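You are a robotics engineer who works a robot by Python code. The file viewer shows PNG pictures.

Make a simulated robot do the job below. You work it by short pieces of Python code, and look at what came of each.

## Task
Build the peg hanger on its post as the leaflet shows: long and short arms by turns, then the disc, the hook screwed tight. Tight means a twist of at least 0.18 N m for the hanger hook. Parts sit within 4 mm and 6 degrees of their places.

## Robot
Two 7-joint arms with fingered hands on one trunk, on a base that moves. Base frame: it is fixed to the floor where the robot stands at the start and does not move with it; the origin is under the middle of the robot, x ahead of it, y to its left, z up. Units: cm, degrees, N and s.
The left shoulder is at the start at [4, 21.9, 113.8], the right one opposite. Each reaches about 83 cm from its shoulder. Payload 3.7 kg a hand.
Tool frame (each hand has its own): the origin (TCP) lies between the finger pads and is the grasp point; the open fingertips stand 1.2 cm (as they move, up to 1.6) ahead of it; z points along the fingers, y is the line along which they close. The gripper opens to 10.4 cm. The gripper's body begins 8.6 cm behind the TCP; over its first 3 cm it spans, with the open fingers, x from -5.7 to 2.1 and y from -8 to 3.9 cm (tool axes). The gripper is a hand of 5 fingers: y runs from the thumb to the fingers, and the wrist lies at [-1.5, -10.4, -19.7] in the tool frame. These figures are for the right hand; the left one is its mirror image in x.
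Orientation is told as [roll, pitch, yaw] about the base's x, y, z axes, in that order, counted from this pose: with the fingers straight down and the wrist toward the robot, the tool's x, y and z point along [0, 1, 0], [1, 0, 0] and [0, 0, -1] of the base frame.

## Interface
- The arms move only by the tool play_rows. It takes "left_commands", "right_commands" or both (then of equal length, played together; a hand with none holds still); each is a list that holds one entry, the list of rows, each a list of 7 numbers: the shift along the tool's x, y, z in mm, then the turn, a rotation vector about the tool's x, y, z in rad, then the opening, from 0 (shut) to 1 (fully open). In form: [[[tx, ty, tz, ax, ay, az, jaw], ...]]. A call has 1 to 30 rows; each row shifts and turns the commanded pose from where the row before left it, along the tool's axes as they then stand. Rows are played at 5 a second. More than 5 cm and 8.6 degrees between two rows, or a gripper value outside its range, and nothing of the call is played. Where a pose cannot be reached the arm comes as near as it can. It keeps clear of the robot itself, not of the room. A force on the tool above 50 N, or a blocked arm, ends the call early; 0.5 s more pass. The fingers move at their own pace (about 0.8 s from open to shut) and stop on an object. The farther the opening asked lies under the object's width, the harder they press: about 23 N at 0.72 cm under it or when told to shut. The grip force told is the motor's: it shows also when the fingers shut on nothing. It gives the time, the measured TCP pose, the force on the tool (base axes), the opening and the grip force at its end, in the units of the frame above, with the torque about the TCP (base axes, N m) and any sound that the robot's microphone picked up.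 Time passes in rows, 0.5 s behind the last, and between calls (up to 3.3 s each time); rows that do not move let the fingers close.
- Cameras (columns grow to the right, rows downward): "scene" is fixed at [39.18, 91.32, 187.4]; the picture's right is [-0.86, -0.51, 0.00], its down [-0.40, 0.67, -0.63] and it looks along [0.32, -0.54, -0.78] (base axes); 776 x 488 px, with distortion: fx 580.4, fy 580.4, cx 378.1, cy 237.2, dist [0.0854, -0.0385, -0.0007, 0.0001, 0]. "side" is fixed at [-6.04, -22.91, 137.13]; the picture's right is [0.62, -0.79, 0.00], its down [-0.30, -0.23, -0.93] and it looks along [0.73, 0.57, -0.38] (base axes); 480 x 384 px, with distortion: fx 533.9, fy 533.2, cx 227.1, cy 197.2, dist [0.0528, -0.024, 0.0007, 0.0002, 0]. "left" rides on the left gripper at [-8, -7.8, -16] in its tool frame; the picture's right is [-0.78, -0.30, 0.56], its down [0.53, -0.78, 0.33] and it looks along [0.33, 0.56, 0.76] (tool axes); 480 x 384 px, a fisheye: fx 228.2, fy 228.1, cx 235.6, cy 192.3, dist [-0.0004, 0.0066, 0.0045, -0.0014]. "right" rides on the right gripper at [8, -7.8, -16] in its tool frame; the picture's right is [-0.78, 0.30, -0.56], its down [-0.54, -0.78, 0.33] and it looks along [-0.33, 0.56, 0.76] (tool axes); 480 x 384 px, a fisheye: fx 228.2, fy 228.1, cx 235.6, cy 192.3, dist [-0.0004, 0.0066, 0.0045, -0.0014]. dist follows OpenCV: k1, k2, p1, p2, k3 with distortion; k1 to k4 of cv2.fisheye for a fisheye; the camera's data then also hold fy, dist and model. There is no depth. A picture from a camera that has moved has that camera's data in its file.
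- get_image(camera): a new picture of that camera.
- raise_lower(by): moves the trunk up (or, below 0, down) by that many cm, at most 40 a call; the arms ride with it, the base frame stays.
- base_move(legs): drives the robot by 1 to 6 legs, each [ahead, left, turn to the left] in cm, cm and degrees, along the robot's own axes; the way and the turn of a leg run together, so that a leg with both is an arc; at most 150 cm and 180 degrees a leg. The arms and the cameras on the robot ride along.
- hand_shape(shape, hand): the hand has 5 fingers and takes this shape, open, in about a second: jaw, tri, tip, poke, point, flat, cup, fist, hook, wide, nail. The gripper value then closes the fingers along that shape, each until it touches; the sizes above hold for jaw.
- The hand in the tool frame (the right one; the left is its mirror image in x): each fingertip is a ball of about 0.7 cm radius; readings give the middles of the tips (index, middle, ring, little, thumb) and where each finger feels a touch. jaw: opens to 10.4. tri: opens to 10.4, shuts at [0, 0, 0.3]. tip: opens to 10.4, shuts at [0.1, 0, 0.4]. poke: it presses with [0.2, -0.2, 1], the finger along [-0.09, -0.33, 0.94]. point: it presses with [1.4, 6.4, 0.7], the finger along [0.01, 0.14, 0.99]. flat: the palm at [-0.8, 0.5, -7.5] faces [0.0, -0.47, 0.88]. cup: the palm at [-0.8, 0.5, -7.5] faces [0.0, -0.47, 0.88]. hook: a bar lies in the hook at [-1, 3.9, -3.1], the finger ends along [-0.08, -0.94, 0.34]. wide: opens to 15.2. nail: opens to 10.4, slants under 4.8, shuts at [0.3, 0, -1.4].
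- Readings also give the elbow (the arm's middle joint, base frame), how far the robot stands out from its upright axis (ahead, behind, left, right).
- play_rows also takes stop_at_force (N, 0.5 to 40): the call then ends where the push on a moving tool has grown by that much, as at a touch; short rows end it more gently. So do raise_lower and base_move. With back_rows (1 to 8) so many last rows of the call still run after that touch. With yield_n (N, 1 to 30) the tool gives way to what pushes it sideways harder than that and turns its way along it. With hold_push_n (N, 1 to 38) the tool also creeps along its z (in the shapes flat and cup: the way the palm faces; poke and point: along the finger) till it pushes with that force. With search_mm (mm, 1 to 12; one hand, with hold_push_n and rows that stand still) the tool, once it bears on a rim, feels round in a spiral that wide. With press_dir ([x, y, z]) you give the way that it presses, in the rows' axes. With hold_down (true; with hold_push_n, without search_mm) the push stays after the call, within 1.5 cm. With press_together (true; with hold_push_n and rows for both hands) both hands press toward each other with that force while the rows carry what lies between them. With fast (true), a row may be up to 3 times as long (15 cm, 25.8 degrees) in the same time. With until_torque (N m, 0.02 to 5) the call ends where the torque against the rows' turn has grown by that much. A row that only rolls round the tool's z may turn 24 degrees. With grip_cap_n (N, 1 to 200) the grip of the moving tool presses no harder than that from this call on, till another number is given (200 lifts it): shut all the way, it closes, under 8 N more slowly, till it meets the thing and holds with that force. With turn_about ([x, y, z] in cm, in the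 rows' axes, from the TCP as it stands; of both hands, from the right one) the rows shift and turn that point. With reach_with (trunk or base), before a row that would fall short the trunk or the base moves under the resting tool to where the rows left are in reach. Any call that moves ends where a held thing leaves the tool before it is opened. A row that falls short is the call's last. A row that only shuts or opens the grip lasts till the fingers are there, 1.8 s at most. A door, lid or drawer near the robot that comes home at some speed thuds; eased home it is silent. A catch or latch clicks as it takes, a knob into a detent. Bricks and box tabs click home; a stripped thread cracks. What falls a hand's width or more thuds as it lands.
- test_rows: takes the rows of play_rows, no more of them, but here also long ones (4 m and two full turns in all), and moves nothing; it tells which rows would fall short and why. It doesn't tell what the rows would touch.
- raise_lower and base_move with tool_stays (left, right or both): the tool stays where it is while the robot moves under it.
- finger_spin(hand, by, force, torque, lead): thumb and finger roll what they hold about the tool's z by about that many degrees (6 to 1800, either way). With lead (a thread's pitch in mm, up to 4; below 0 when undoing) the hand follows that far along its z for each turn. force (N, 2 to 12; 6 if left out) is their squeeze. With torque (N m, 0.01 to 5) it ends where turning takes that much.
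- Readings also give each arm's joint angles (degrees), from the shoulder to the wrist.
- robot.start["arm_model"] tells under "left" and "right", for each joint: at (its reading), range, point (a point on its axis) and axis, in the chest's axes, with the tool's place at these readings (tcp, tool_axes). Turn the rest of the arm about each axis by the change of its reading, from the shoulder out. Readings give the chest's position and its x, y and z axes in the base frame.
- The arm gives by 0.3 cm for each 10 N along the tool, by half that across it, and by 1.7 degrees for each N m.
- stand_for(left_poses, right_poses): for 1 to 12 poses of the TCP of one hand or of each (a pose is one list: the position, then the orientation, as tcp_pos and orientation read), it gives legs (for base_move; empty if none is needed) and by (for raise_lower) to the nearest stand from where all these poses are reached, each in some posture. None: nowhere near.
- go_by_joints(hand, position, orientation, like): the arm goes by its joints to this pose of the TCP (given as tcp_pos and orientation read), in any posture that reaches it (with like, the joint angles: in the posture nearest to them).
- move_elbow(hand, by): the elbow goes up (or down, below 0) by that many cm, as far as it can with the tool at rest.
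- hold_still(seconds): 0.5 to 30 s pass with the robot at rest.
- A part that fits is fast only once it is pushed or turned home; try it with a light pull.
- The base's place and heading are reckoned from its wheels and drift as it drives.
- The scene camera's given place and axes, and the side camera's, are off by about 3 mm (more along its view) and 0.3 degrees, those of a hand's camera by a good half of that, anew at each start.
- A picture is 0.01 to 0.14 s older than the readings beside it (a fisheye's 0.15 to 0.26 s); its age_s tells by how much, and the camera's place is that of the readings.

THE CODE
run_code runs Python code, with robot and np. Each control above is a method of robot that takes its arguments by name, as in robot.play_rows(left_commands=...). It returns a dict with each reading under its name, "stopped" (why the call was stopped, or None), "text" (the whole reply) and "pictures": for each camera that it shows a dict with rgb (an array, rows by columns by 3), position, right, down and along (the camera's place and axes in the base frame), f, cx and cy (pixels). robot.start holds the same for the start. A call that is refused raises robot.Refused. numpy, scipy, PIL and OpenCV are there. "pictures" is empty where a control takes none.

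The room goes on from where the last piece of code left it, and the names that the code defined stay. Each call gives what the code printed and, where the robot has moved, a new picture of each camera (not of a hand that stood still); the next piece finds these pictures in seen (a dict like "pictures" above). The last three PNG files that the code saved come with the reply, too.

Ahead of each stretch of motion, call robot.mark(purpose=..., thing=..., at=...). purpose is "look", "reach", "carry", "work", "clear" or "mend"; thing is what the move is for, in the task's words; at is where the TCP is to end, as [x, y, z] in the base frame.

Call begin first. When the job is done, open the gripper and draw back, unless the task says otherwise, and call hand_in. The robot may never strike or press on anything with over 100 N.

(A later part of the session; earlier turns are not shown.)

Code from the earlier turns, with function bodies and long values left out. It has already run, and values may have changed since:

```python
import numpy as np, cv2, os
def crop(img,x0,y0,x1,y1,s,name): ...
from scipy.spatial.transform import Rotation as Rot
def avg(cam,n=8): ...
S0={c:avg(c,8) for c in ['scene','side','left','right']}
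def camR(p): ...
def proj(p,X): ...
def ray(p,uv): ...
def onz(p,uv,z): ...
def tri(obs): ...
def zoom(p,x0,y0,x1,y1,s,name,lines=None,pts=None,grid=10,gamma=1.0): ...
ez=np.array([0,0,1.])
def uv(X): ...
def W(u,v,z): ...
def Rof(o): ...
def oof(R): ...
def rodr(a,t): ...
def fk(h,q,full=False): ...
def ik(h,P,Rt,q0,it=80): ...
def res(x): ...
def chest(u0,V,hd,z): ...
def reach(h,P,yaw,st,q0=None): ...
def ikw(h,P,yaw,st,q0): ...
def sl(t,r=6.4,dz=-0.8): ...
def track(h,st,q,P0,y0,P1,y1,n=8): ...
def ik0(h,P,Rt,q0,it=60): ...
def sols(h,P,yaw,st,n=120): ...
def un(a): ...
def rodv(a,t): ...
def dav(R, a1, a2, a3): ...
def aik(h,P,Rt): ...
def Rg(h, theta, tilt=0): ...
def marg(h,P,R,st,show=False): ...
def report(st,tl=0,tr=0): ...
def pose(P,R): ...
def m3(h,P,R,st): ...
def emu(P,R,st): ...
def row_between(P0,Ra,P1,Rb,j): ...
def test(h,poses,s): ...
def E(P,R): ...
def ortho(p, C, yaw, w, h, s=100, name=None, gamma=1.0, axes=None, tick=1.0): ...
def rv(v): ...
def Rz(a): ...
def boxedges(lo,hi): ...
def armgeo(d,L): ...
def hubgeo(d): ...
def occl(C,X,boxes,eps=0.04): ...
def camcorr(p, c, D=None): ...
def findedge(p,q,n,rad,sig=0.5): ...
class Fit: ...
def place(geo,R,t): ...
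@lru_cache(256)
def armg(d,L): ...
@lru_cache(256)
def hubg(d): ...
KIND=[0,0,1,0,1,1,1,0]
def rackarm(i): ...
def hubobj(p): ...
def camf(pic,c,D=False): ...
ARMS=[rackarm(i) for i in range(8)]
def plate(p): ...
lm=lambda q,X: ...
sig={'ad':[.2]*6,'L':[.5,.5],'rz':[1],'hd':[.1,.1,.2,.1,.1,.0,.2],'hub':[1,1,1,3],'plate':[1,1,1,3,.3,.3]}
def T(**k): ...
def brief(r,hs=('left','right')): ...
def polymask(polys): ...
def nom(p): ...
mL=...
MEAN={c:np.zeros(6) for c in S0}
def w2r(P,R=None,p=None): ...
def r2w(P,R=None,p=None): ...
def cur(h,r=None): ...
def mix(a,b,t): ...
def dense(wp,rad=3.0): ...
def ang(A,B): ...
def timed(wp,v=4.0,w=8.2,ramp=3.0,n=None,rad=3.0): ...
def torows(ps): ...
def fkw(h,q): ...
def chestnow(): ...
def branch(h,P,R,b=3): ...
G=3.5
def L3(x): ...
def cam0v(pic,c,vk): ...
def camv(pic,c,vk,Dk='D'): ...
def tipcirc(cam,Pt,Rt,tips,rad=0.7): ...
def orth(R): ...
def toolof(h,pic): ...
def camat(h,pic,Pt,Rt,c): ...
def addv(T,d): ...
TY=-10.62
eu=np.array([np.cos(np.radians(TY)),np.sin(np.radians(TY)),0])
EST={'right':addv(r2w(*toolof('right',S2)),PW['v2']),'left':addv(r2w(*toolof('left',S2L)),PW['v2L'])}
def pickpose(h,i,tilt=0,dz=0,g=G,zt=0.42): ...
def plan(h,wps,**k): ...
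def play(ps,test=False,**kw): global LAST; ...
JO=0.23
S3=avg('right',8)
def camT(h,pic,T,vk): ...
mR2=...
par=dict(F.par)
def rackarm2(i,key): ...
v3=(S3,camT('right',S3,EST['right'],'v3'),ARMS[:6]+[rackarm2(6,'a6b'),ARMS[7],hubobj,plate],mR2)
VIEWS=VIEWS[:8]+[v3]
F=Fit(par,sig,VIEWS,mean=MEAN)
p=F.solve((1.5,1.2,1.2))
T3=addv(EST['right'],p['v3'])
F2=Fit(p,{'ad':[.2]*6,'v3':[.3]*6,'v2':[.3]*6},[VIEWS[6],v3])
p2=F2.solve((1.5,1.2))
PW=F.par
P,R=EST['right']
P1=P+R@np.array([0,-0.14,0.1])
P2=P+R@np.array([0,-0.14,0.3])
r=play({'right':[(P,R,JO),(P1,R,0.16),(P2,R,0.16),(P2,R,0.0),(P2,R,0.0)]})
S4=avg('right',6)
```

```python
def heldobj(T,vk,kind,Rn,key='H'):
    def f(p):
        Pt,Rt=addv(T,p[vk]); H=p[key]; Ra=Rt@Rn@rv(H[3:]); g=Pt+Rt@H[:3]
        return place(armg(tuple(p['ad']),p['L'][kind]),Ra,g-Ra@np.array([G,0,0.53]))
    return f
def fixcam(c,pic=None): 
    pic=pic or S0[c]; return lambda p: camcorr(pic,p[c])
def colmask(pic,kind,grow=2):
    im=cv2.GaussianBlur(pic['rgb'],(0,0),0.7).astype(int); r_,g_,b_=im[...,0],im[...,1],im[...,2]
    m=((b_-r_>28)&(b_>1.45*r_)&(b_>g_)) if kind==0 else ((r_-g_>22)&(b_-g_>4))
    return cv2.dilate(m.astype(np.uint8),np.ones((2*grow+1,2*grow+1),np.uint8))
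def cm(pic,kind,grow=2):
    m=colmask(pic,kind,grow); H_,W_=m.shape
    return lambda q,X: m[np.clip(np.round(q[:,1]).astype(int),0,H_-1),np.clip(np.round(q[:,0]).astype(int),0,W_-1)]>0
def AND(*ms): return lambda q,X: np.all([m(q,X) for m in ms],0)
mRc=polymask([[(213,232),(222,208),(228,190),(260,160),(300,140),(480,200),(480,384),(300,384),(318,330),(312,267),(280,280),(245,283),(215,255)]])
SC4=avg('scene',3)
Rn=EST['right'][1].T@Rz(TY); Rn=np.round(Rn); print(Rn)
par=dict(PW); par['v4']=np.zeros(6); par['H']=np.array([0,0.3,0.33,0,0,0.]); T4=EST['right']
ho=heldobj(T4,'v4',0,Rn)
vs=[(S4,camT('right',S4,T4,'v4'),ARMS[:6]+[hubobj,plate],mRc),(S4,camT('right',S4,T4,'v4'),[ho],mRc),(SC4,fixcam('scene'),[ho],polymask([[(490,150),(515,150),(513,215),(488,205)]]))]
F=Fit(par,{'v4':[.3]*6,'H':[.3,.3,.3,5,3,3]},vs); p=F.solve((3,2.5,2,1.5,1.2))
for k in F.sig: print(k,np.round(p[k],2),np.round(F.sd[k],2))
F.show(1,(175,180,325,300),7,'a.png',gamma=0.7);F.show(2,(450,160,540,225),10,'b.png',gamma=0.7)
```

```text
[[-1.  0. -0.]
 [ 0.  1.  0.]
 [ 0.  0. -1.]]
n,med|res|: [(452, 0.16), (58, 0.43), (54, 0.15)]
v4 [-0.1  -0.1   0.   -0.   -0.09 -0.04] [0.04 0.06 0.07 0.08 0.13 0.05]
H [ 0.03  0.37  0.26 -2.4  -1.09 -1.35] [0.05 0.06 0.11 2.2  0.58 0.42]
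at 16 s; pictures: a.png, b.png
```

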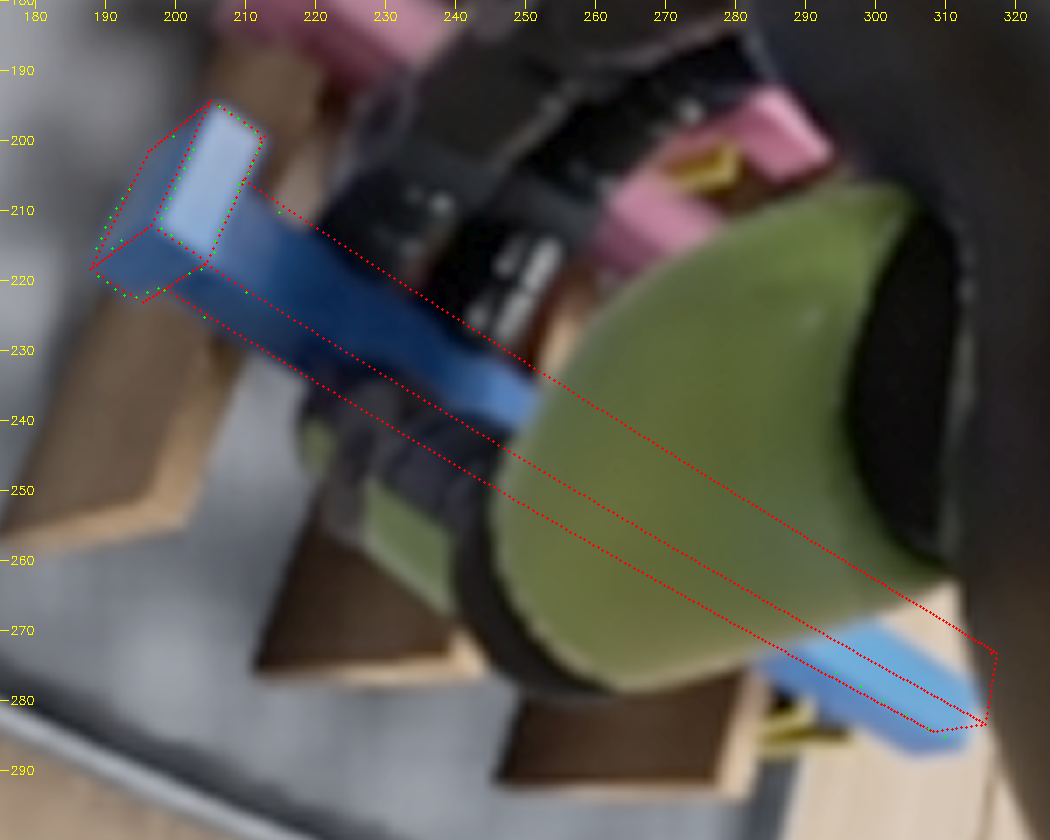

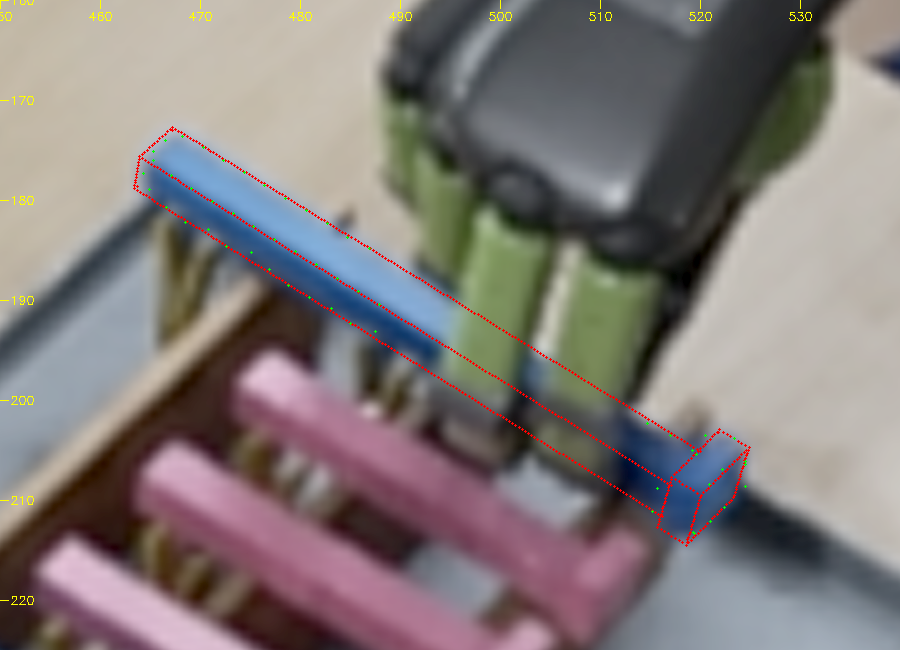

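```python
def score(F):
    F.measure(1.2); return sum(float((m[4]*np.exp(-0.5*(r/0.5)**2)).sum()) for m,r in zip(F.M,F.resv(F.par)))
def multi(par,sg,vs,starts,key='H',rads=(2.5,2,1.5,1.2),mean=None):
    best=None
    for d in starts:
        q=dict(par); q[key]=par[key]+np.array(d,float); F=Fit(q,sg,vs,mean=mean or par); F.solve(rads,verbose=False); s_=score(F)
        if best is None or s_>best[0]: best=(s_,F)
        print('  ',round(s_,1),np.round(F.par[key],2))
    return best[1]
par['v4']=p['v4']
F=multi(par,{'H':[.3,.3,.3,5,3,4]},vs[1:],[[0,0,0,0,0,a] for a in (-5,-3.5,-2,0,2)])
F.show(0,(175,180,325,300),7,'a.png',gamma=0.7);F.show(1,(450,160,540,225),10,'b.png',gamma=0.7)
```

```text
80.7 [ 0.03  0.3   0.39 -3.59  0.13 -2.98]
   80.7 [ 0.03  0.3   0.39 -3.59  0.13 -2.98]
   80.7 [ 0.03  0.3   0.39 -3.59  0.13 -2.98]
   65.4 [ 0.03  0.36  0.26 -2.42 -1.04 -1.41]
   56.4 [-0.03  0.45  0.18 -3.04 -2.86  0.01]
at 16 s; pictures: a.png, b.png
```

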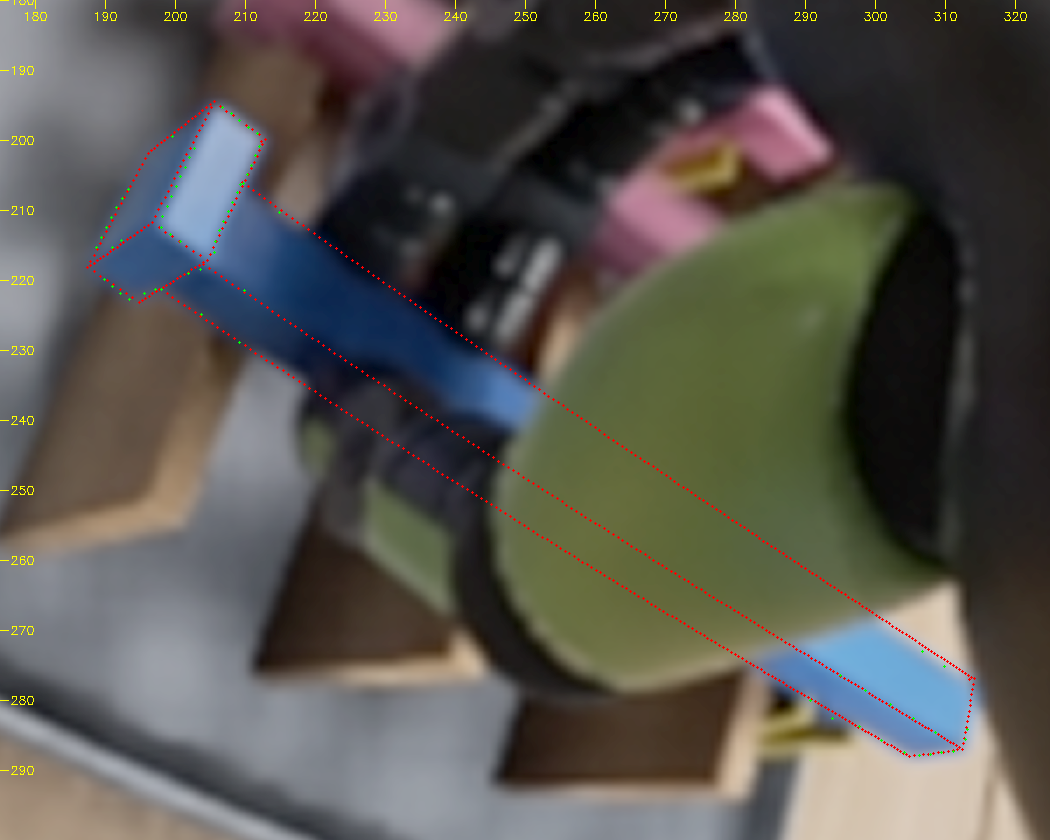

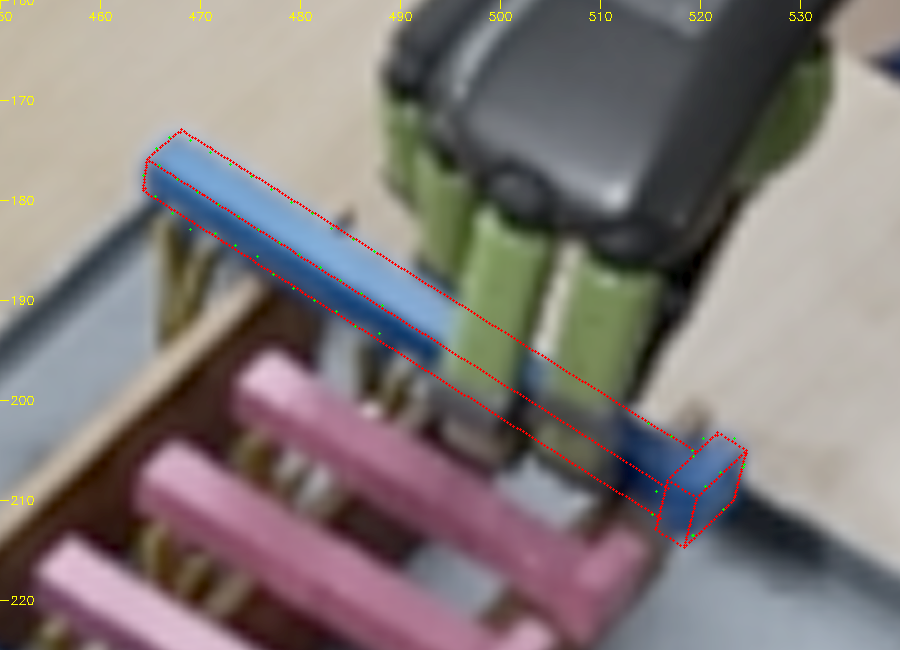

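```python
HELD={'right':dict(H=F.par['H'].copy(),Rn=Rn,kind=0)}; HELD['right']['H'][3]=-2
EST['right']=addv(T4,par['v4']); PW['v4']=par['v4']
RHEAD=3.04
def toolfor(h,Ra,Po):
    d=HELD[h]; Rt=Ra@(d['Rn']@rv(d['H'][3:])).T; g=Po+Ra@np.array([G,0,0.53]); return g-Rt@d['H'][:3],Rt
def slotpose(th,dz,hub=None):
    hub=PW['hub'] if hub is None else hub; Ra=Rz(hub[3]+th); return Ra,hub[:3]+Ra@np.array([RHEAD,0,dz])
def carry(h,th,lift=9.0,hover=0.8,over=3.5,via=None):
    P,R=EST[h]; Pe,Re=toolfor(h,*slotpose(th,hover)); wps=[(P+lift*ez,R,0,2.0)]+(via or [])+[(Pe+over*ez,Re,0,3.0),(Pe,Re,0)]
    return plan(h,wps,v=3.6,w=8.0,ramp=3)
ps=carry('right',-90)
for x in ps: print(np.round(uv(x[0]),1),np.round(oof(x[1]),1))
play({'right':ps},test=True)
robot.mark(purpose='carry',thing='long arm (first) to its slot in the hub',at=L3(w2r(toolfor('right',*slotpose(-90,-1.65))[0])))
r=play({'right':ps}); print(r['right_fingertips'],r.get('right_touch'))
```

```text
[57.4 12.4 93.4] [-0.2 -0.1 79.3]
[57.4 12.4 94. ] [-0.2 -0.1 79.3]
[57.4 12.4 95.7] [-0.2 -0.1 79.3]
[57.4 12.4 98.5] [-0.2 -0.1 79.3]
[ 57.4  12.8 101.9] [-0.2 -0.1 78.4]
[ 57.5  16.2 102.4] [-0.3 -0.3 72.4]
[ 57.6  19.6 102.4] [-0.4 -0.4 66.1]
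[ 57.8  23.  102.3] [-0.5 -0.5 59.8]
[ 57.9  26.5 102.3] [-0.5 -0.7 53.5]
[ 58.   29.9 102.3] [-0.6 -0.8 47.3]
[ 58.1  33.3 102.3] [-0.6 -0.9 41. ]
[ 58.3  36.8 102.3] [-0.6 -1.1 34.7]
[ 58.4  40.2 102.3] [-0.6 -1.2 28.4]
[ 58.5  43.6 102.3] [-0.5 -1.4 22.1]
[ 58.6  47.1 102.2] [-0.5 -1.5 15.8]
[ 58.8  50.5 102.2] [-0.4 -1.7  9.6]
[ 58.9  54.  102.2] [-0.3 -1.8  3.3]
[ 59.   57.4 102.2] [-0.3 -1.9 -3. ]
[ 59.1  59.8 101. ] [-0.2 -2.  -7.4]
[59.1 59.9 99.3] [-0.2 -2.  -7.6]
[59.1 59.9 98.7] [-0.2 -2.  -7.6]
20 rows; every row is in reach
stopped: None t 20.9 base [18.68, 46.68, -11.0] chest [19.26, 46.95, 113.59]
right [69.21, 46.87, 98.4] [0.0, -1.6, -7.9] F [-0.1, 0.4, -0.5] M [0.02, -0.02, 0.01] w 1.41 g 23.3 q [95.2, 3.3, -87.7, 92.2, 56.8, -89.2, 85.5]
  est-read [0.02 0.51 0.29] [-0.24 -0.37 -0.02]
   ["right joints allow a turn about the tool's z of: [70.0, -140.0]"]
[[0.86, 1.2, 0.35], [-0.99, 1.22, 0.22], [-2.56, -0.39, -6.43], [-3.71, -0.52, -7.11], [0.03, -0.94, 0.08]] [[0.88, 0.86, 0.32], [-0.93, 0.72, 0.27], None, None, [0.0, -0.36, 0.07]]
at 21 s; pictures: scene, right, side
```

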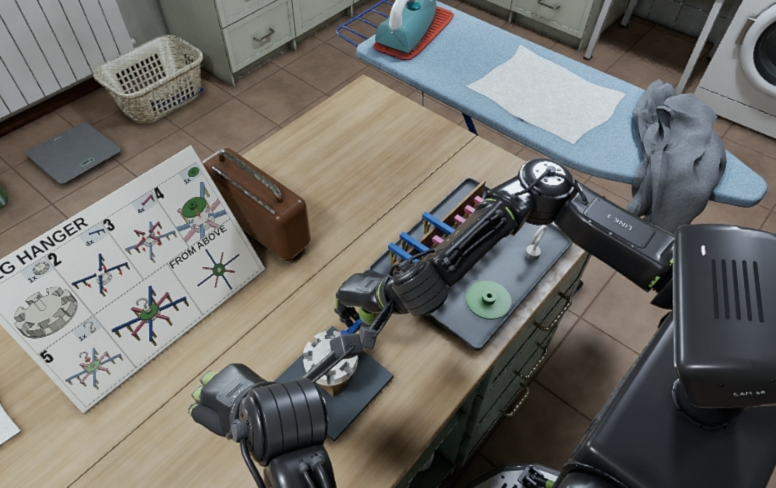

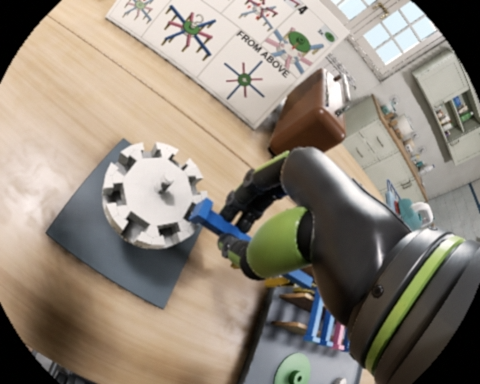

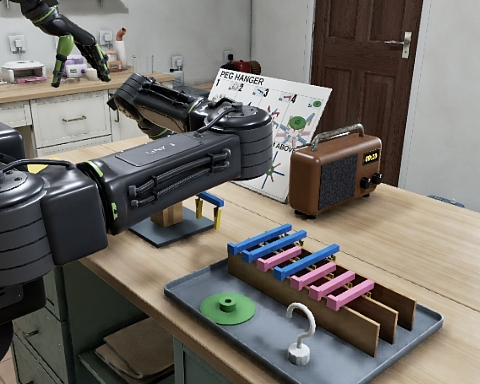

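```python
S5=avg('right',8); S5L=avg('left',8); S5S=avg('side',3); S5C=avg('scene',3)
zoom(S5,90,130,270,280,7,'a.png',gamma=1.0); zoom(S5L,330,90,480,230,7,'b.png'); zoom(S5S,150,170,250,250,10,'c.png')
```

```text
at 21 s; pictures: a.png, b.png, c.png
```

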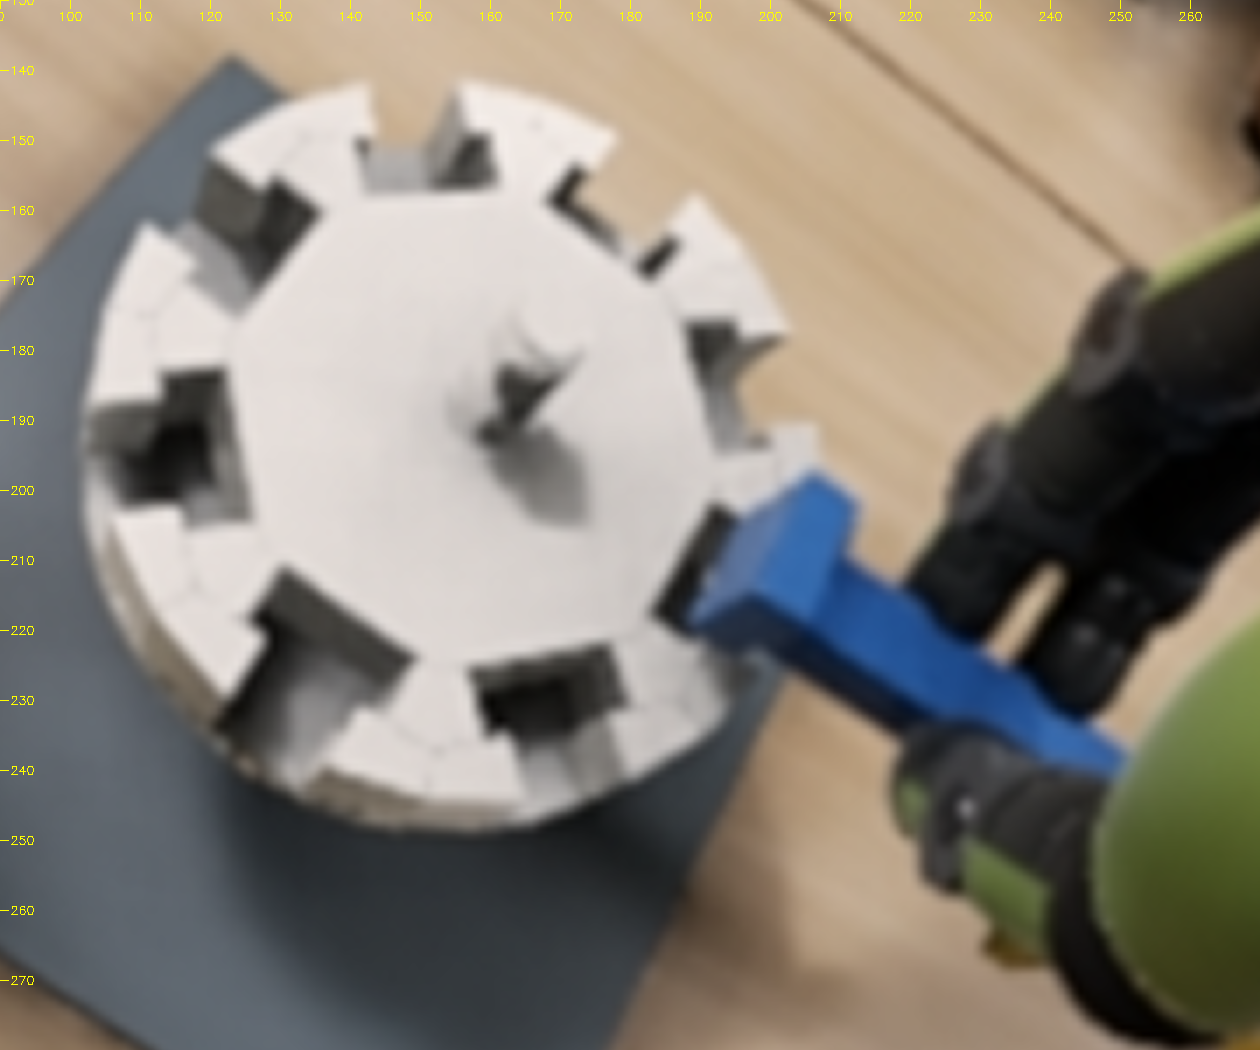

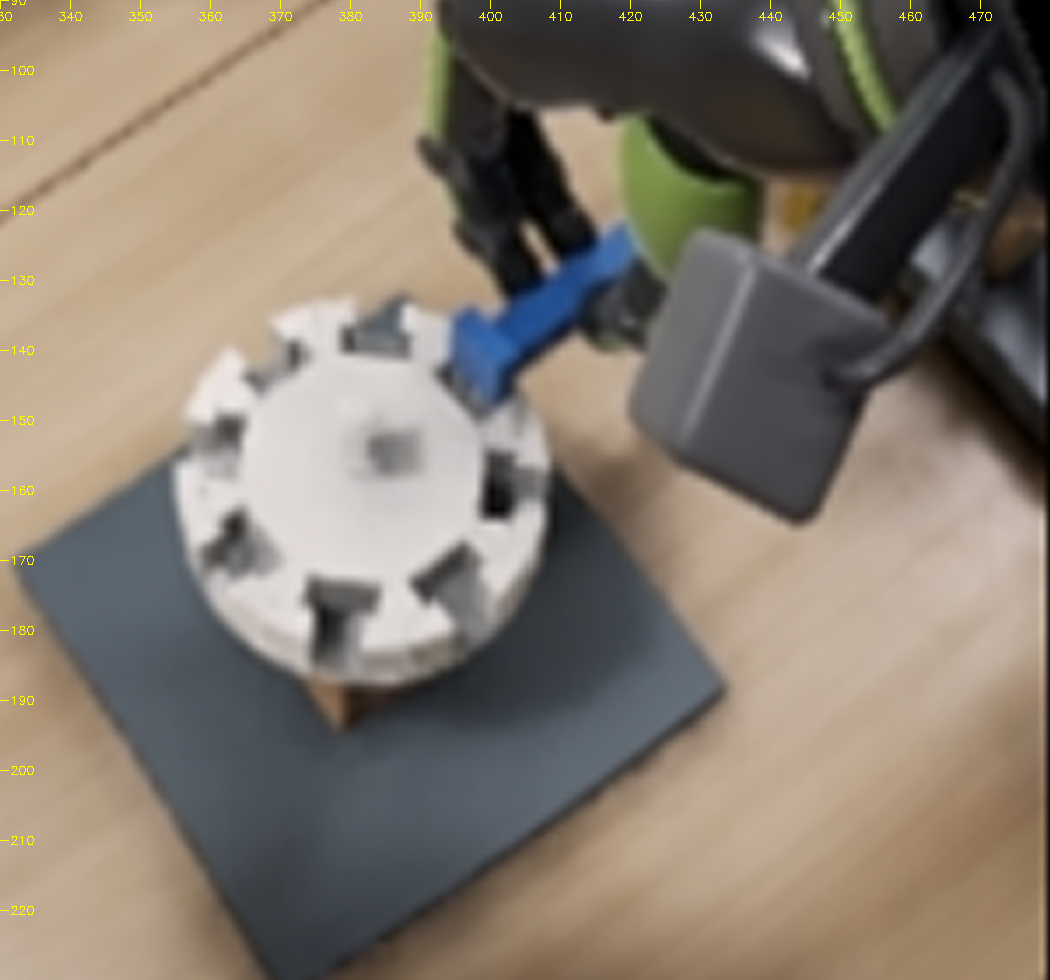

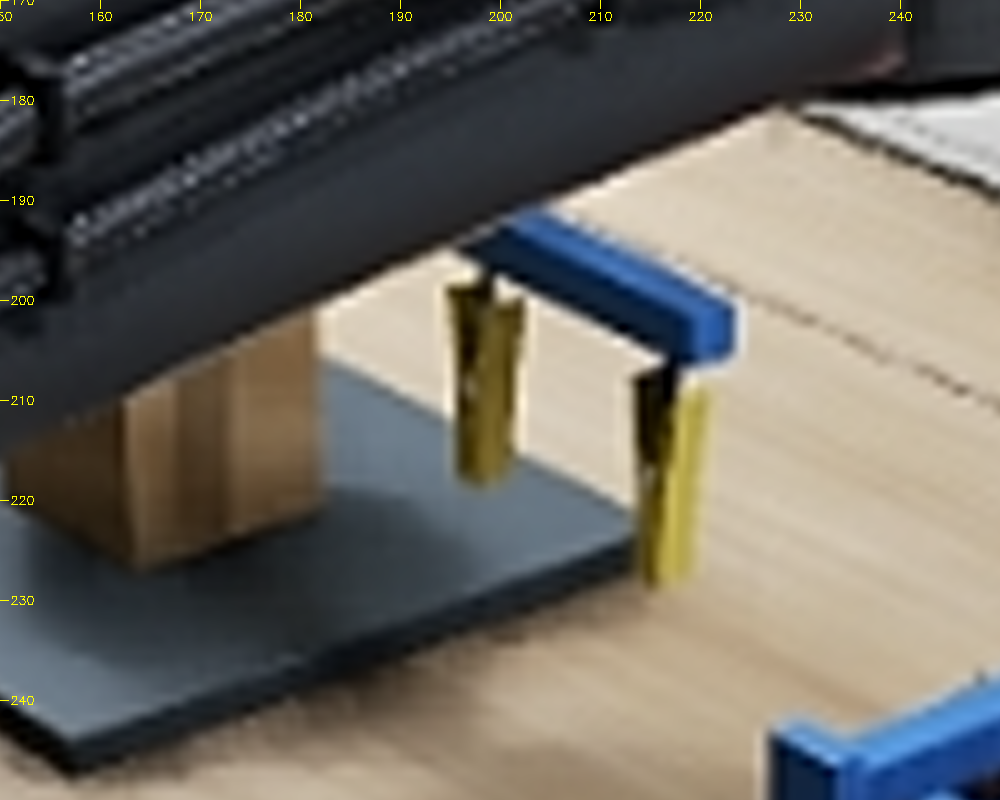

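```python
def armpose(h,T,p,vk,key='H'):
    Pt,Rt=addv(T,p[vk]); H=p[key]; Ra=Rt@HELD[h]['Rn']@rv(H[3:]); return Ra,Pt+Rt@H[:3]-Ra@np.array([G,0,0.53])
def relslot(h,T,p,vk,th):
    Ra,Po=armpose(h,T,p,vk); Rs,Ps=slotpose(th,0,p['hub']); return np.r_[Rs.T@(Po-Ps),np.degrees(Rot.from_matrix(Rs.T@Ra).as_rotvec())]
def relsd(F,fn):
    keys=list(F.sig); out=[]
    return out
T5=EST['right']; T5L=EST['left']
par=dict(PW); par['v5']=np.zeros(6); par['v5L']=np.zeros(6); par['H']=HELD['right']['H'].copy()
ho=heldobj(T5,'v5',0,Rn)
mL5=AND(mL,polymask([[(390,80),(480,80),(480,170),(420,165),(412,140),(419,120),(405,130),(395,130)]]))
vh=[(S5,camT('right',S5,T5,'v5'),[hubobj,plate],AND(mRc,lambda q,X:~cm(S5,0,3)(q,X))),(S5L,camT('left',S5L,T5L,'v5L'),[hubobj,plate],AND(mL5,lambda q,X:~cm(S5L,0,3)(q,X)))]
F=multi(par,{'v5':[.4,.4,.4,.4,.4,.4],'v5L':[.3]*6},vh,[[0,0,0,0,0,0],[0,-.3,-.2,0,0,0],[0,-.3,0,0,0,0]],key='v5',rads=(4,3,2,1.5))
p=F.par; print(p['v5L'])
F=Fit(p,{'v5':[.4,.4,.4,.4,.4,.4],'hd':[.1,.1,.2,.1,.1,0,.2],'plate':[.1,.1,.1,.3,.05,.05]},vh[:1],mean=par); p2=F.solve((1.5,1.2,1.2)); print(np.round(p2['v5'],2),np.round(p2['hd'],3),F.sd['hd'].round(3),p2['plate'])
F.show(0,(90,130,230,260),8,'a.png')
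```

```text
487.2 [-0.12 -0.21 -0.16  0.12  0.4   0.05]
   487.2 [-0.12 -0.21 -0.16  0.12  0.4   0.05]
   487.2 [-0.12 -0.21 -0.16  0.12  0.4   0.05]
[-0.03706002  0.04158043 -0.19778888 -0.07728283 -0.1514304   0.1132821 ]
n,med|res|: [(440, 0.12)]
[-0.1  -0.21 -0.18  0.08  0.36  0.11] [3.016 3.817 4.666 0.915 0.626 1.7   4.712] [0.026 0.037 0.042 0.012 0.011 0.    0.044] [ 70.74844371  54.36537299  87.58937556 -10.43960209   7.94067843   2.51328229]
at 21 s; pictures: a.png
```

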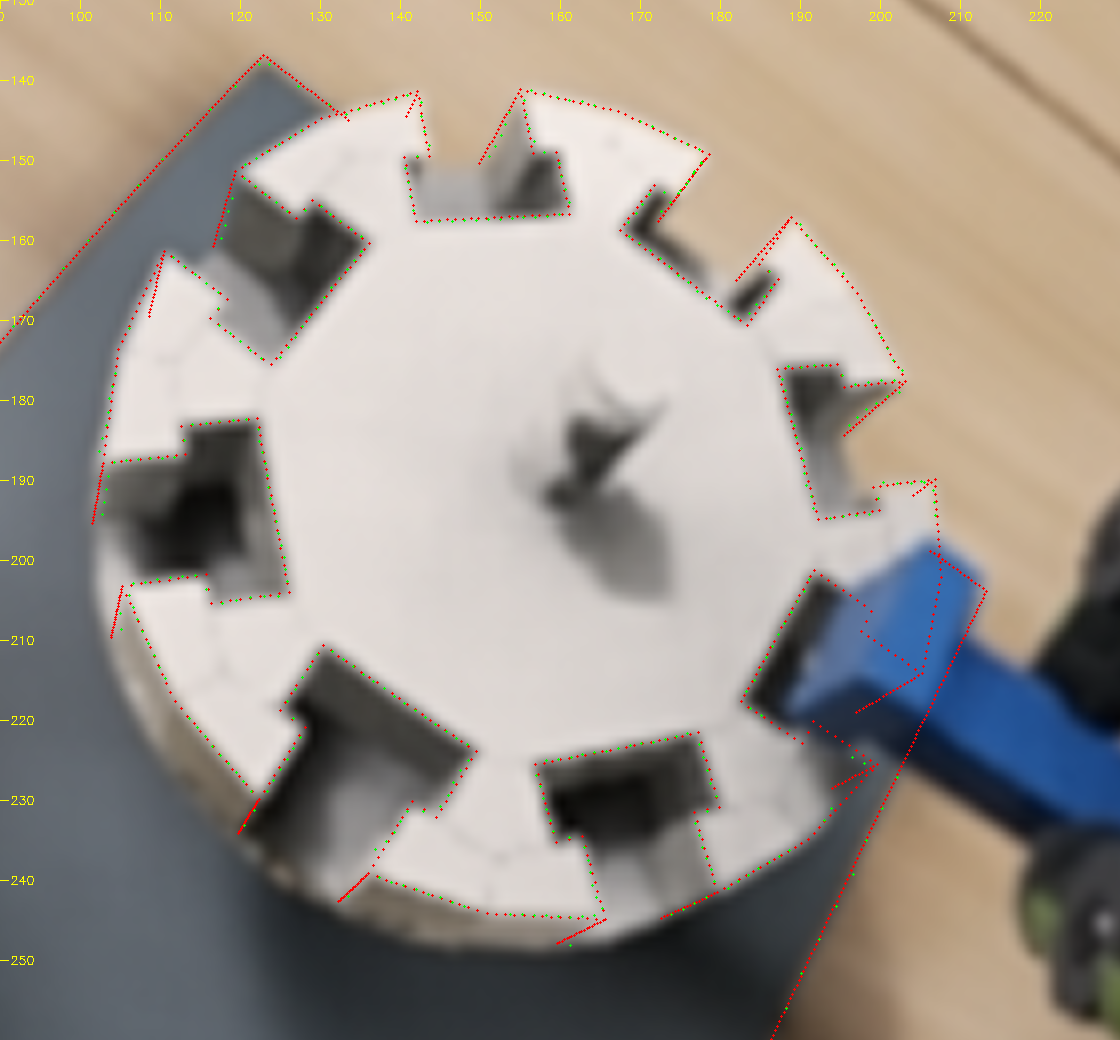

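```python
PW['hd']=np.array([3.016,3.817,4.666,0.915,0.626,1.7,4.712]); PW['plate']=np.array([70.70,54.38,87.58,-10.5,7.94,2.513])
par=dict(F.par); par['hd']=PW['hd']; par['plate']=PW['plate']; par['v5L']=p['v5L']
def headmask(pic,kind): return cm(pic,kind,2)
vs=[(S5,camT('right',S5,T5,'v5'),[ho],AND(cm(S5,0,2),mRc)),(S5L,camT('left',S5L,T5L,'v5L'),[ho],AND(cm(S5L,0,2),lambda q,X:q[:,0]<417)),(S5S,fixcam('side'),[ho],lambda q,X:(q[:,0]>203)&(q[:,1]>193))]
F=multi(par,{'H':[.3,.3,.3,5,3,4]},vs,[[0,y,0,0,b,a] for a,b,y in ((0,0,0),(0,0,-.12),(-1.5,0,-.1),(1.5,0,-.1),(0,2,-.1))])
mean=dict(F.par); mean['v5']=np.zeros(6); mean['v5L']=np.zeros(6); mean['H']=HELD['right']['H']
F=Fit(F.par,{'H':[.3,.3,.3,5,3,4],'v5':[.4]*6,'v5L':[.3]*6,'ad':[.03]*6},vs+vh,mean=mean); p=F.solve((1.5,1.2,1.2))
for k in F.sig: print(k,np.round(p[k],3),np.round(F.sd[k],2))
print('rel',np.round(relslot('right',T5,p,'v5',-90),3))
F.show(0,(175,180,325,300),7,'a.png',gamma=0.8);F.show(1,(380,110,430,160),16,'b.png');F.show(2,(185,180,235,215),16,'c.png')
```

```text
111.0 [-0.07  0.2   0.52 -4.59  1.16 -2.33]
   111.0 [-0.07  0.2   0.52 -4.61  1.17 -2.32]
   111.0 [-0.07  0.2   0.52 -4.59  1.16 -2.33]
   111.0 [-0.07  0.2   0.52 -4.59  1.16 -2.33]
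   111.0 [-0.07  0.2   0.52 -4.59  1.16 -2.33]
n,med|res|: [(77, 0.16), (41, 0.26), (32, 0.12), (442, 0.13), (206, 0.16)]
H [-0.06   0.19   0.507 -4.307  1.246 -2.297] [0.04 0.05 0.1  1.44 0.46 0.28]
v5 [-0.103 -0.212 -0.171  0.127  0.474  0.119] [0.02 0.01 0.03 0.09 0.15 0.09]
v5L [ 0.013  0.104 -0.049 -0.089  0.024 -0.014] [0.1  0.08 0.11 0.17 0.17 0.18]
ad [ 0.755  1.78   1.662 -0.048  1.208  1.064] [0.02 0.03 0.03 0.03 0.03 0.03]
rel [ 0.311 -0.243  0.579 -2.826  1.077  0.815]
at 21 s; pictures: a.png, b.png, c.png
```

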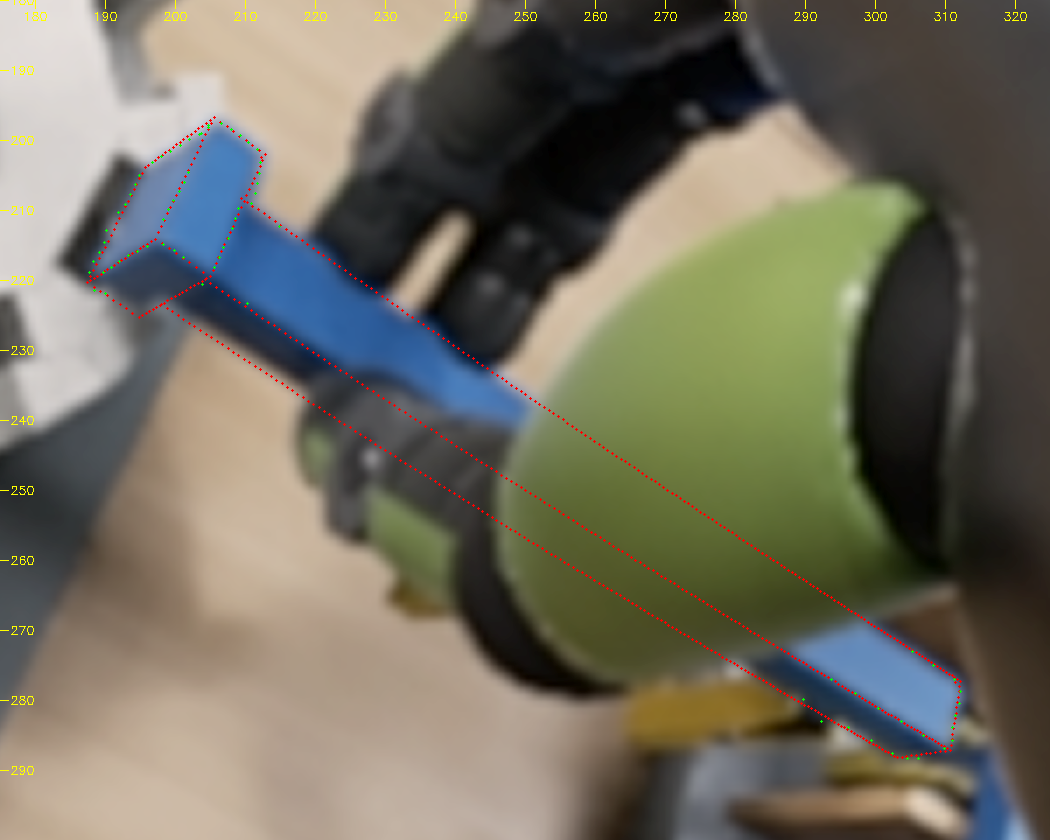

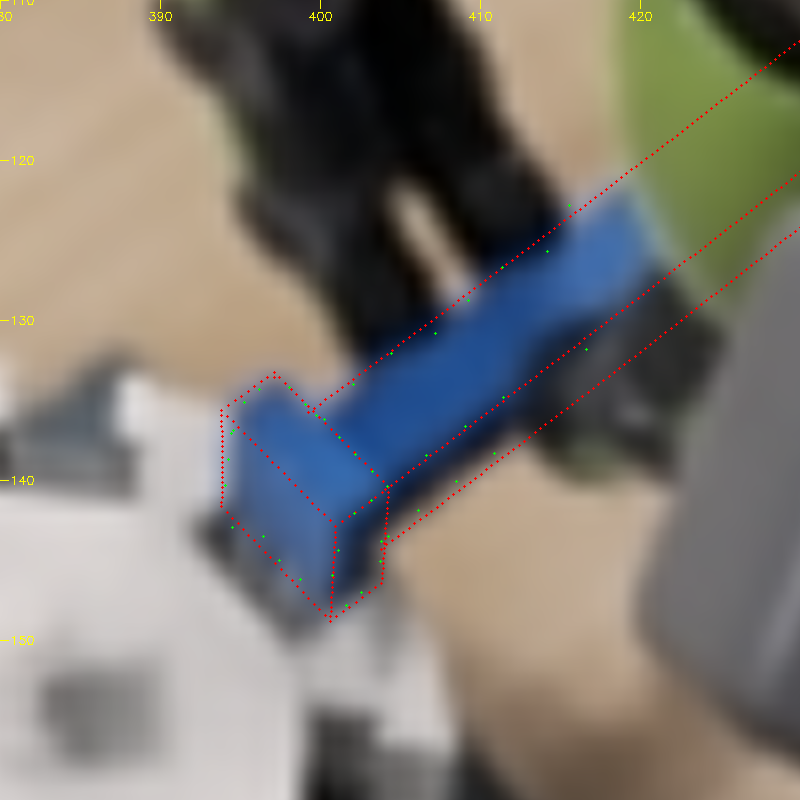

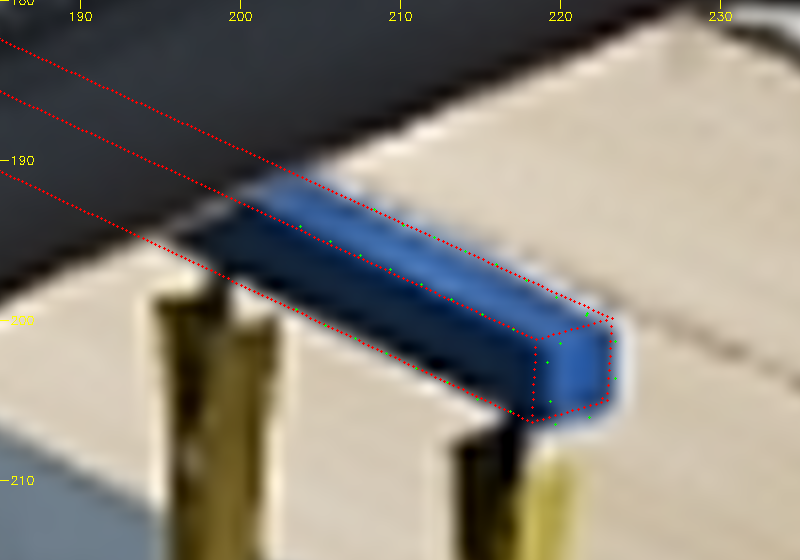

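```python
def colmask(pic,kind,grow=2):
    im=cv2.GaussianBlur(pic['rgb'],(0,0),0.7).astype(int); r_,g_,b_=im[...,0],im[...,1],im[...,2]
    m=((b_-r_>14)&(b_>1.5*r_)&(b_>g_)) if kind==0 else ((r_-g_>16)&(b_-g_>4)&(r_>1.15*g_))
    return cv2.dilate(m.astype(np.uint8),np.ones((2*grow+1,2*grow+1),np.uint8))
def OR(*ms): return lambda q,X: np.any([m(q,X) for m in ms],0)
vs[0]=(S5,camT('right',S5,T5,'v5'),[ho],AND(OR(cm(S5,0,2),lambda q,X:q[:,0]<215),mRc))
F=Fit(p,{'H':[.3,.3,.3,5,3,4],'v5':[.4]*6,'v5L':[.3]*6,'ad':[.03]*6},vs+vh,mean=mean); p=F.solve((1.5,1.2,1.2))
for k in F.sig: print(k,np.round(p[k],3),np.round(F.sd[k],2))
print('rel',np.round(relslot('right',T5,p,'v5',-90),3))
F.show(0,(178,190,225,240),18,'a.png',gamma=0.8)
```

```text
n,med|res|: [(84, 0.21), (42, 0.29), (31, 0.13), (440, 0.13), (206, 0.16)]
H [-0.071  0.211  0.523 -3.698  1.185 -2.365] [0.04 0.05 0.1  1.39 0.46 0.27]
v5 [-0.104 -0.212 -0.169  0.123  0.476  0.115] [0.02 0.01 0.03 0.1  0.15 0.09]
v5L [ 0.012  0.105 -0.053 -0.093  0.028 -0.002] [0.1  0.08 0.11 0.17 0.17 0.18]
ad [ 0.753  1.778  1.66  -0.048  1.204  1.063] [0.02 0.03 0.03 0.03 0.03 0.03]
rel [ 0.321 -0.213  0.561 -2.216  1.03   0.744]
at 21 s; pictures: a.png
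```

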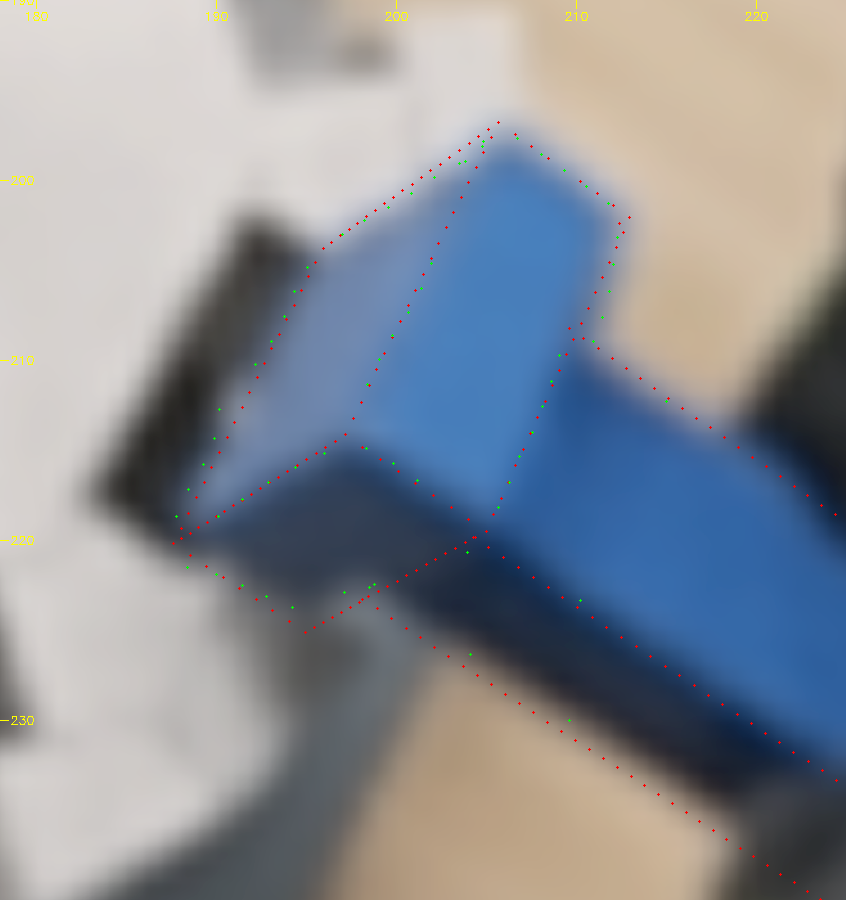

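```python
EST['right']=addv(T5,p['v5']); HELD['right']['H']=p['H'].copy(); EST['left']=addv(T5L,p['v5L']); PW['ad']=p['ad'].copy()
def step(h,T,jaw=0,n=None,v=1.5,ramp=1.0,**kw): return play({h:plan(h,[T+(jaw,)],v=v,ramp=ramp,n=n)},**kw)
r=step('right',toolfor('right',*slotpose(-90,0.25)),n=2)
S6=avg('right',8); S6L=avg('left',8); S6S=avg('side',3)
T6=EST['right']; T6L=EST['left']
par=dict(PW); par['v6']=np.zeros(6); par['v6L']=np.zeros(6); par['H']=HELD['right']['H'].copy(); ho=heldobj(T6,'v6',0,Rn)
vh6=[(S6,camT('right',S6,T6,'v6'),[hubobj,plate],AND(mRc,lambda q,X:~cm(S6,0,3)(q,X))),(S6L,camT('left',S6L,T6L,'v6L'),[hubobj,plate],AND(mL5,lambda q,X:~cm(S6L,0,3)(q,X)))]
vs6=[(S6,camT('right',S6,T6,'v6'),[ho],AND(OR(cm(S6,0,2),lambda q,X:q[:,0]<215),mRc)),(S6L,camT('left',S6L,T6L,'v6L'),[ho],AND(cm(S6L,0,2),lambda q,X:q[:,0]<417)),(S6S,fixcam('side'),[ho],lambda q,X:(q[:,0]>203)&(q[:,1]>193))]
F=Fit(par,{'v6':[.3]*6,'v6L':[.2]*6},vh6); p=F.solve((2.5,2,1.5))
F=Fit(p,{'H':[.1,.1,.1,2,1,1],'v6':[.3]*6,'v6L':[.2]*6},vs6+vh6,mean=par); p=F.solve((2,1.5,1.2,1.2))
for k in F.sig: print(k,np.round(p[k],3),np.round(F.sd[k],2))
print('rel',np.round(relslot('right',T6,p,'v6',-90),3))
F.views.append((S6,vs6[0][1],[ho,hubobj],None)); F.M.append(F.M[0]); F.show(5,(172,185,225,240),18,'a.png',gamma=0.8)
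```

```text
stopped: None t 21.6 base [18.68, 46.68, -11.0] chest [19.26, 46.97, 113.59]
right [69.39, 47.26, 98.16] [-1.2, -3.6, -8.8] F [1.2, 0.2, -0.2] M [0.05, 0.04, 0.0] w 1.41 g 23.3 q [95.5, 1.8, -89.0, 91.8, 54.8, -90.2, 87.0]
  est-read [-0.07  0.22  0.1 ] [-0.07 -0.06  0.3 ]
   ["right joints allow a turn about the tool's z of: [70.0, -150.0]"]
n,med|res|: [(426, 0.14), (204, 0.17)]
n,med|res|: [(85, 0.23), (44, 0.32), (31, 0.18), (422, 0.14), (200, 0.17)]
H [-0.071  0.211  0.525 -3.947  1.157 -2.372] [0.03 0.04 0.06 1.2  0.31 0.22]
v6 [-0.009 -0.131  0.12  -0.026  0.332  0.181] [0.02 0.01 0.03 0.09 0.13 0.09]
v6L [-0.019  0.038  0.003 -0.019  0.009  0.007] [0.08 0.07 0.1  0.14 0.14 0.14]
rel [ 0.132 -0.002  0.36  -0.571 -0.12   0.17 ]
at 22 s; pictures: scene, right, side, a.png
```

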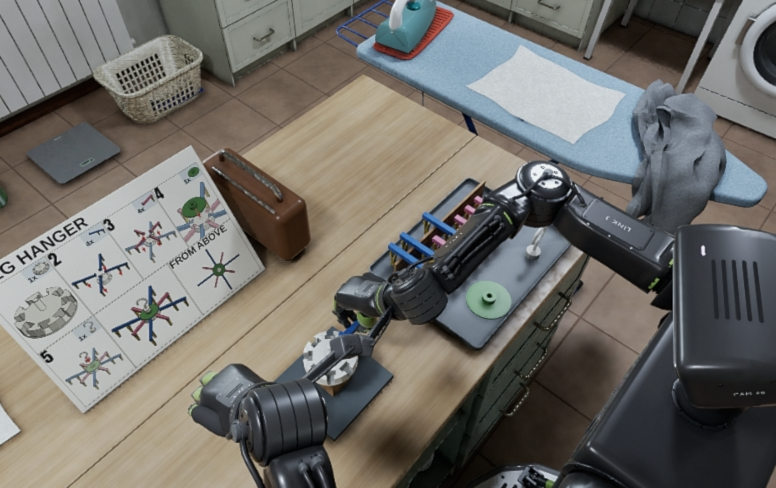

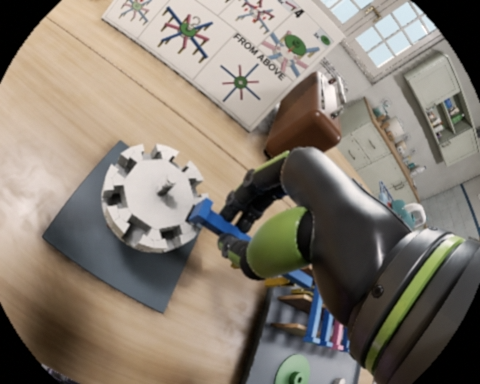

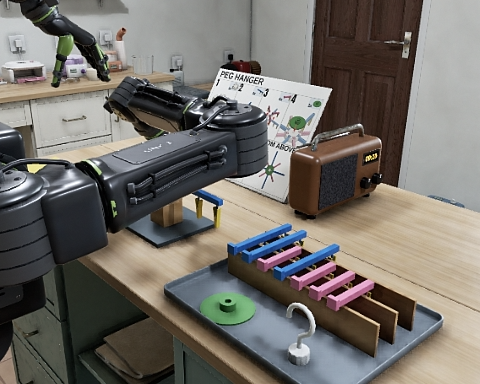

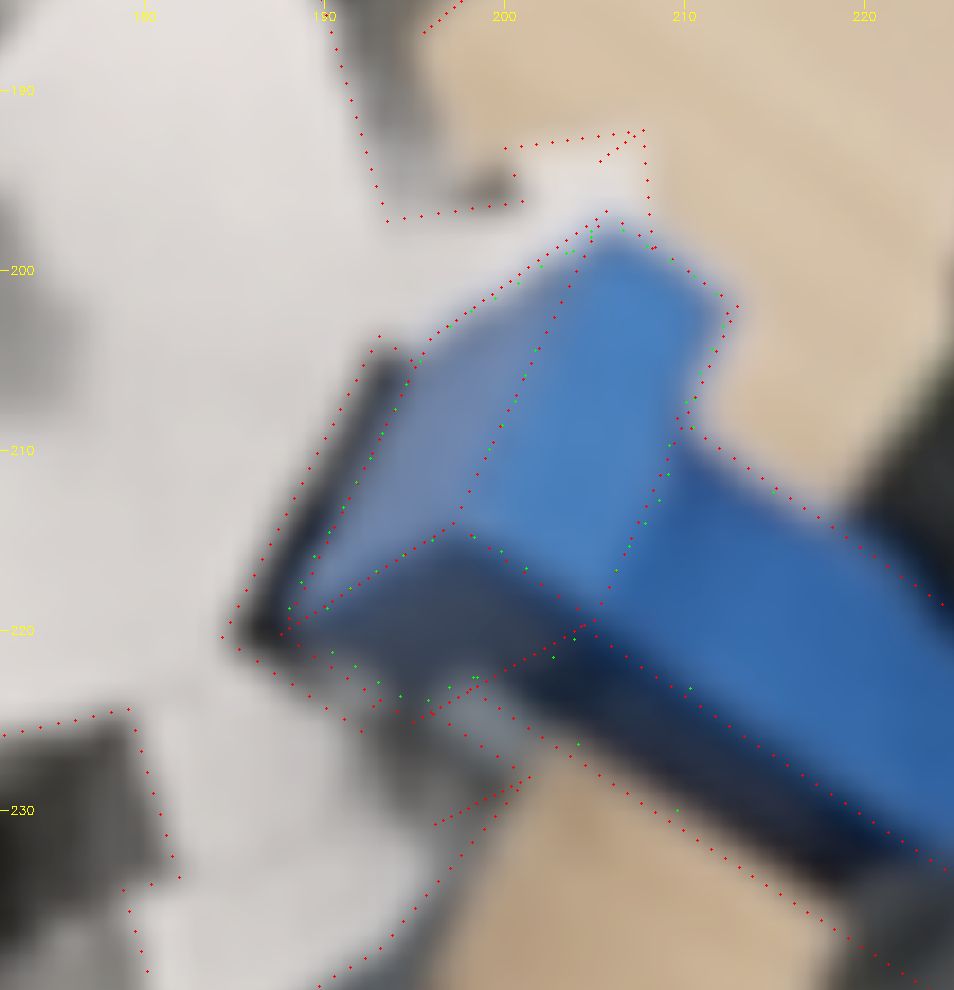

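```python
EST['right']=addv(T6,p['v6']); HELD['right']['H']=p['H'].copy()
h='right'; ps=[EST[h]+(0,)]+[toolfor(h,*slotpose(-90,z))+(0,) for z in (0.28,0.12,-0.08,-0.3,-0.6,-0.95,-1.3,-1.6,-1.8)]
r=play({h:ps},stop_at_force=4); print(r['right_fingertips'],r.get('right_touch'))
```

```text
stopped: stopped in row 9 (right hand): the force on the tool changed by as much as was asked; the commanded pose now lies on the row's line, as far along as the tool got t 24.0 base [18.68, 46.68, -11.1] chest [19.24, 46.93, 113.59]
right [69.37, 47.46, 96.44] [-1.1, -4.7, -8.8] F [0.4, -0.4, 0.2] M [0.0, -0.01, 0.01] w 1.28 g 23.3 q [93.8, 1.5, -90.4, 92.6, 52.0, -89.6, 88.8]
  est-read [-0.05  0.02 -0.23] [-0.03  0.79  0.31]
   ["right joints allow a turn about the tool's z of: [70.0, -150.0]", "stopped in row 9 (right hand): the force on the tool changed by as much as was asked; the commanded pose now lies on the row's line, as far along as the tool got"]
[[0.69, 1.18, 0.34], [-0.82, 0.99, 0.17], [-2.56, -0.39, -6.43], [-3.71, -0.52, -7.11], [0.03, -0.94, 0.08]] [[0.73, 0.86, 0.16], [-0.37, 0.71, 0.7], None, None, [-0.01, -0.43, 0.17]]
at 24 s; pictures: scene, right, side
```

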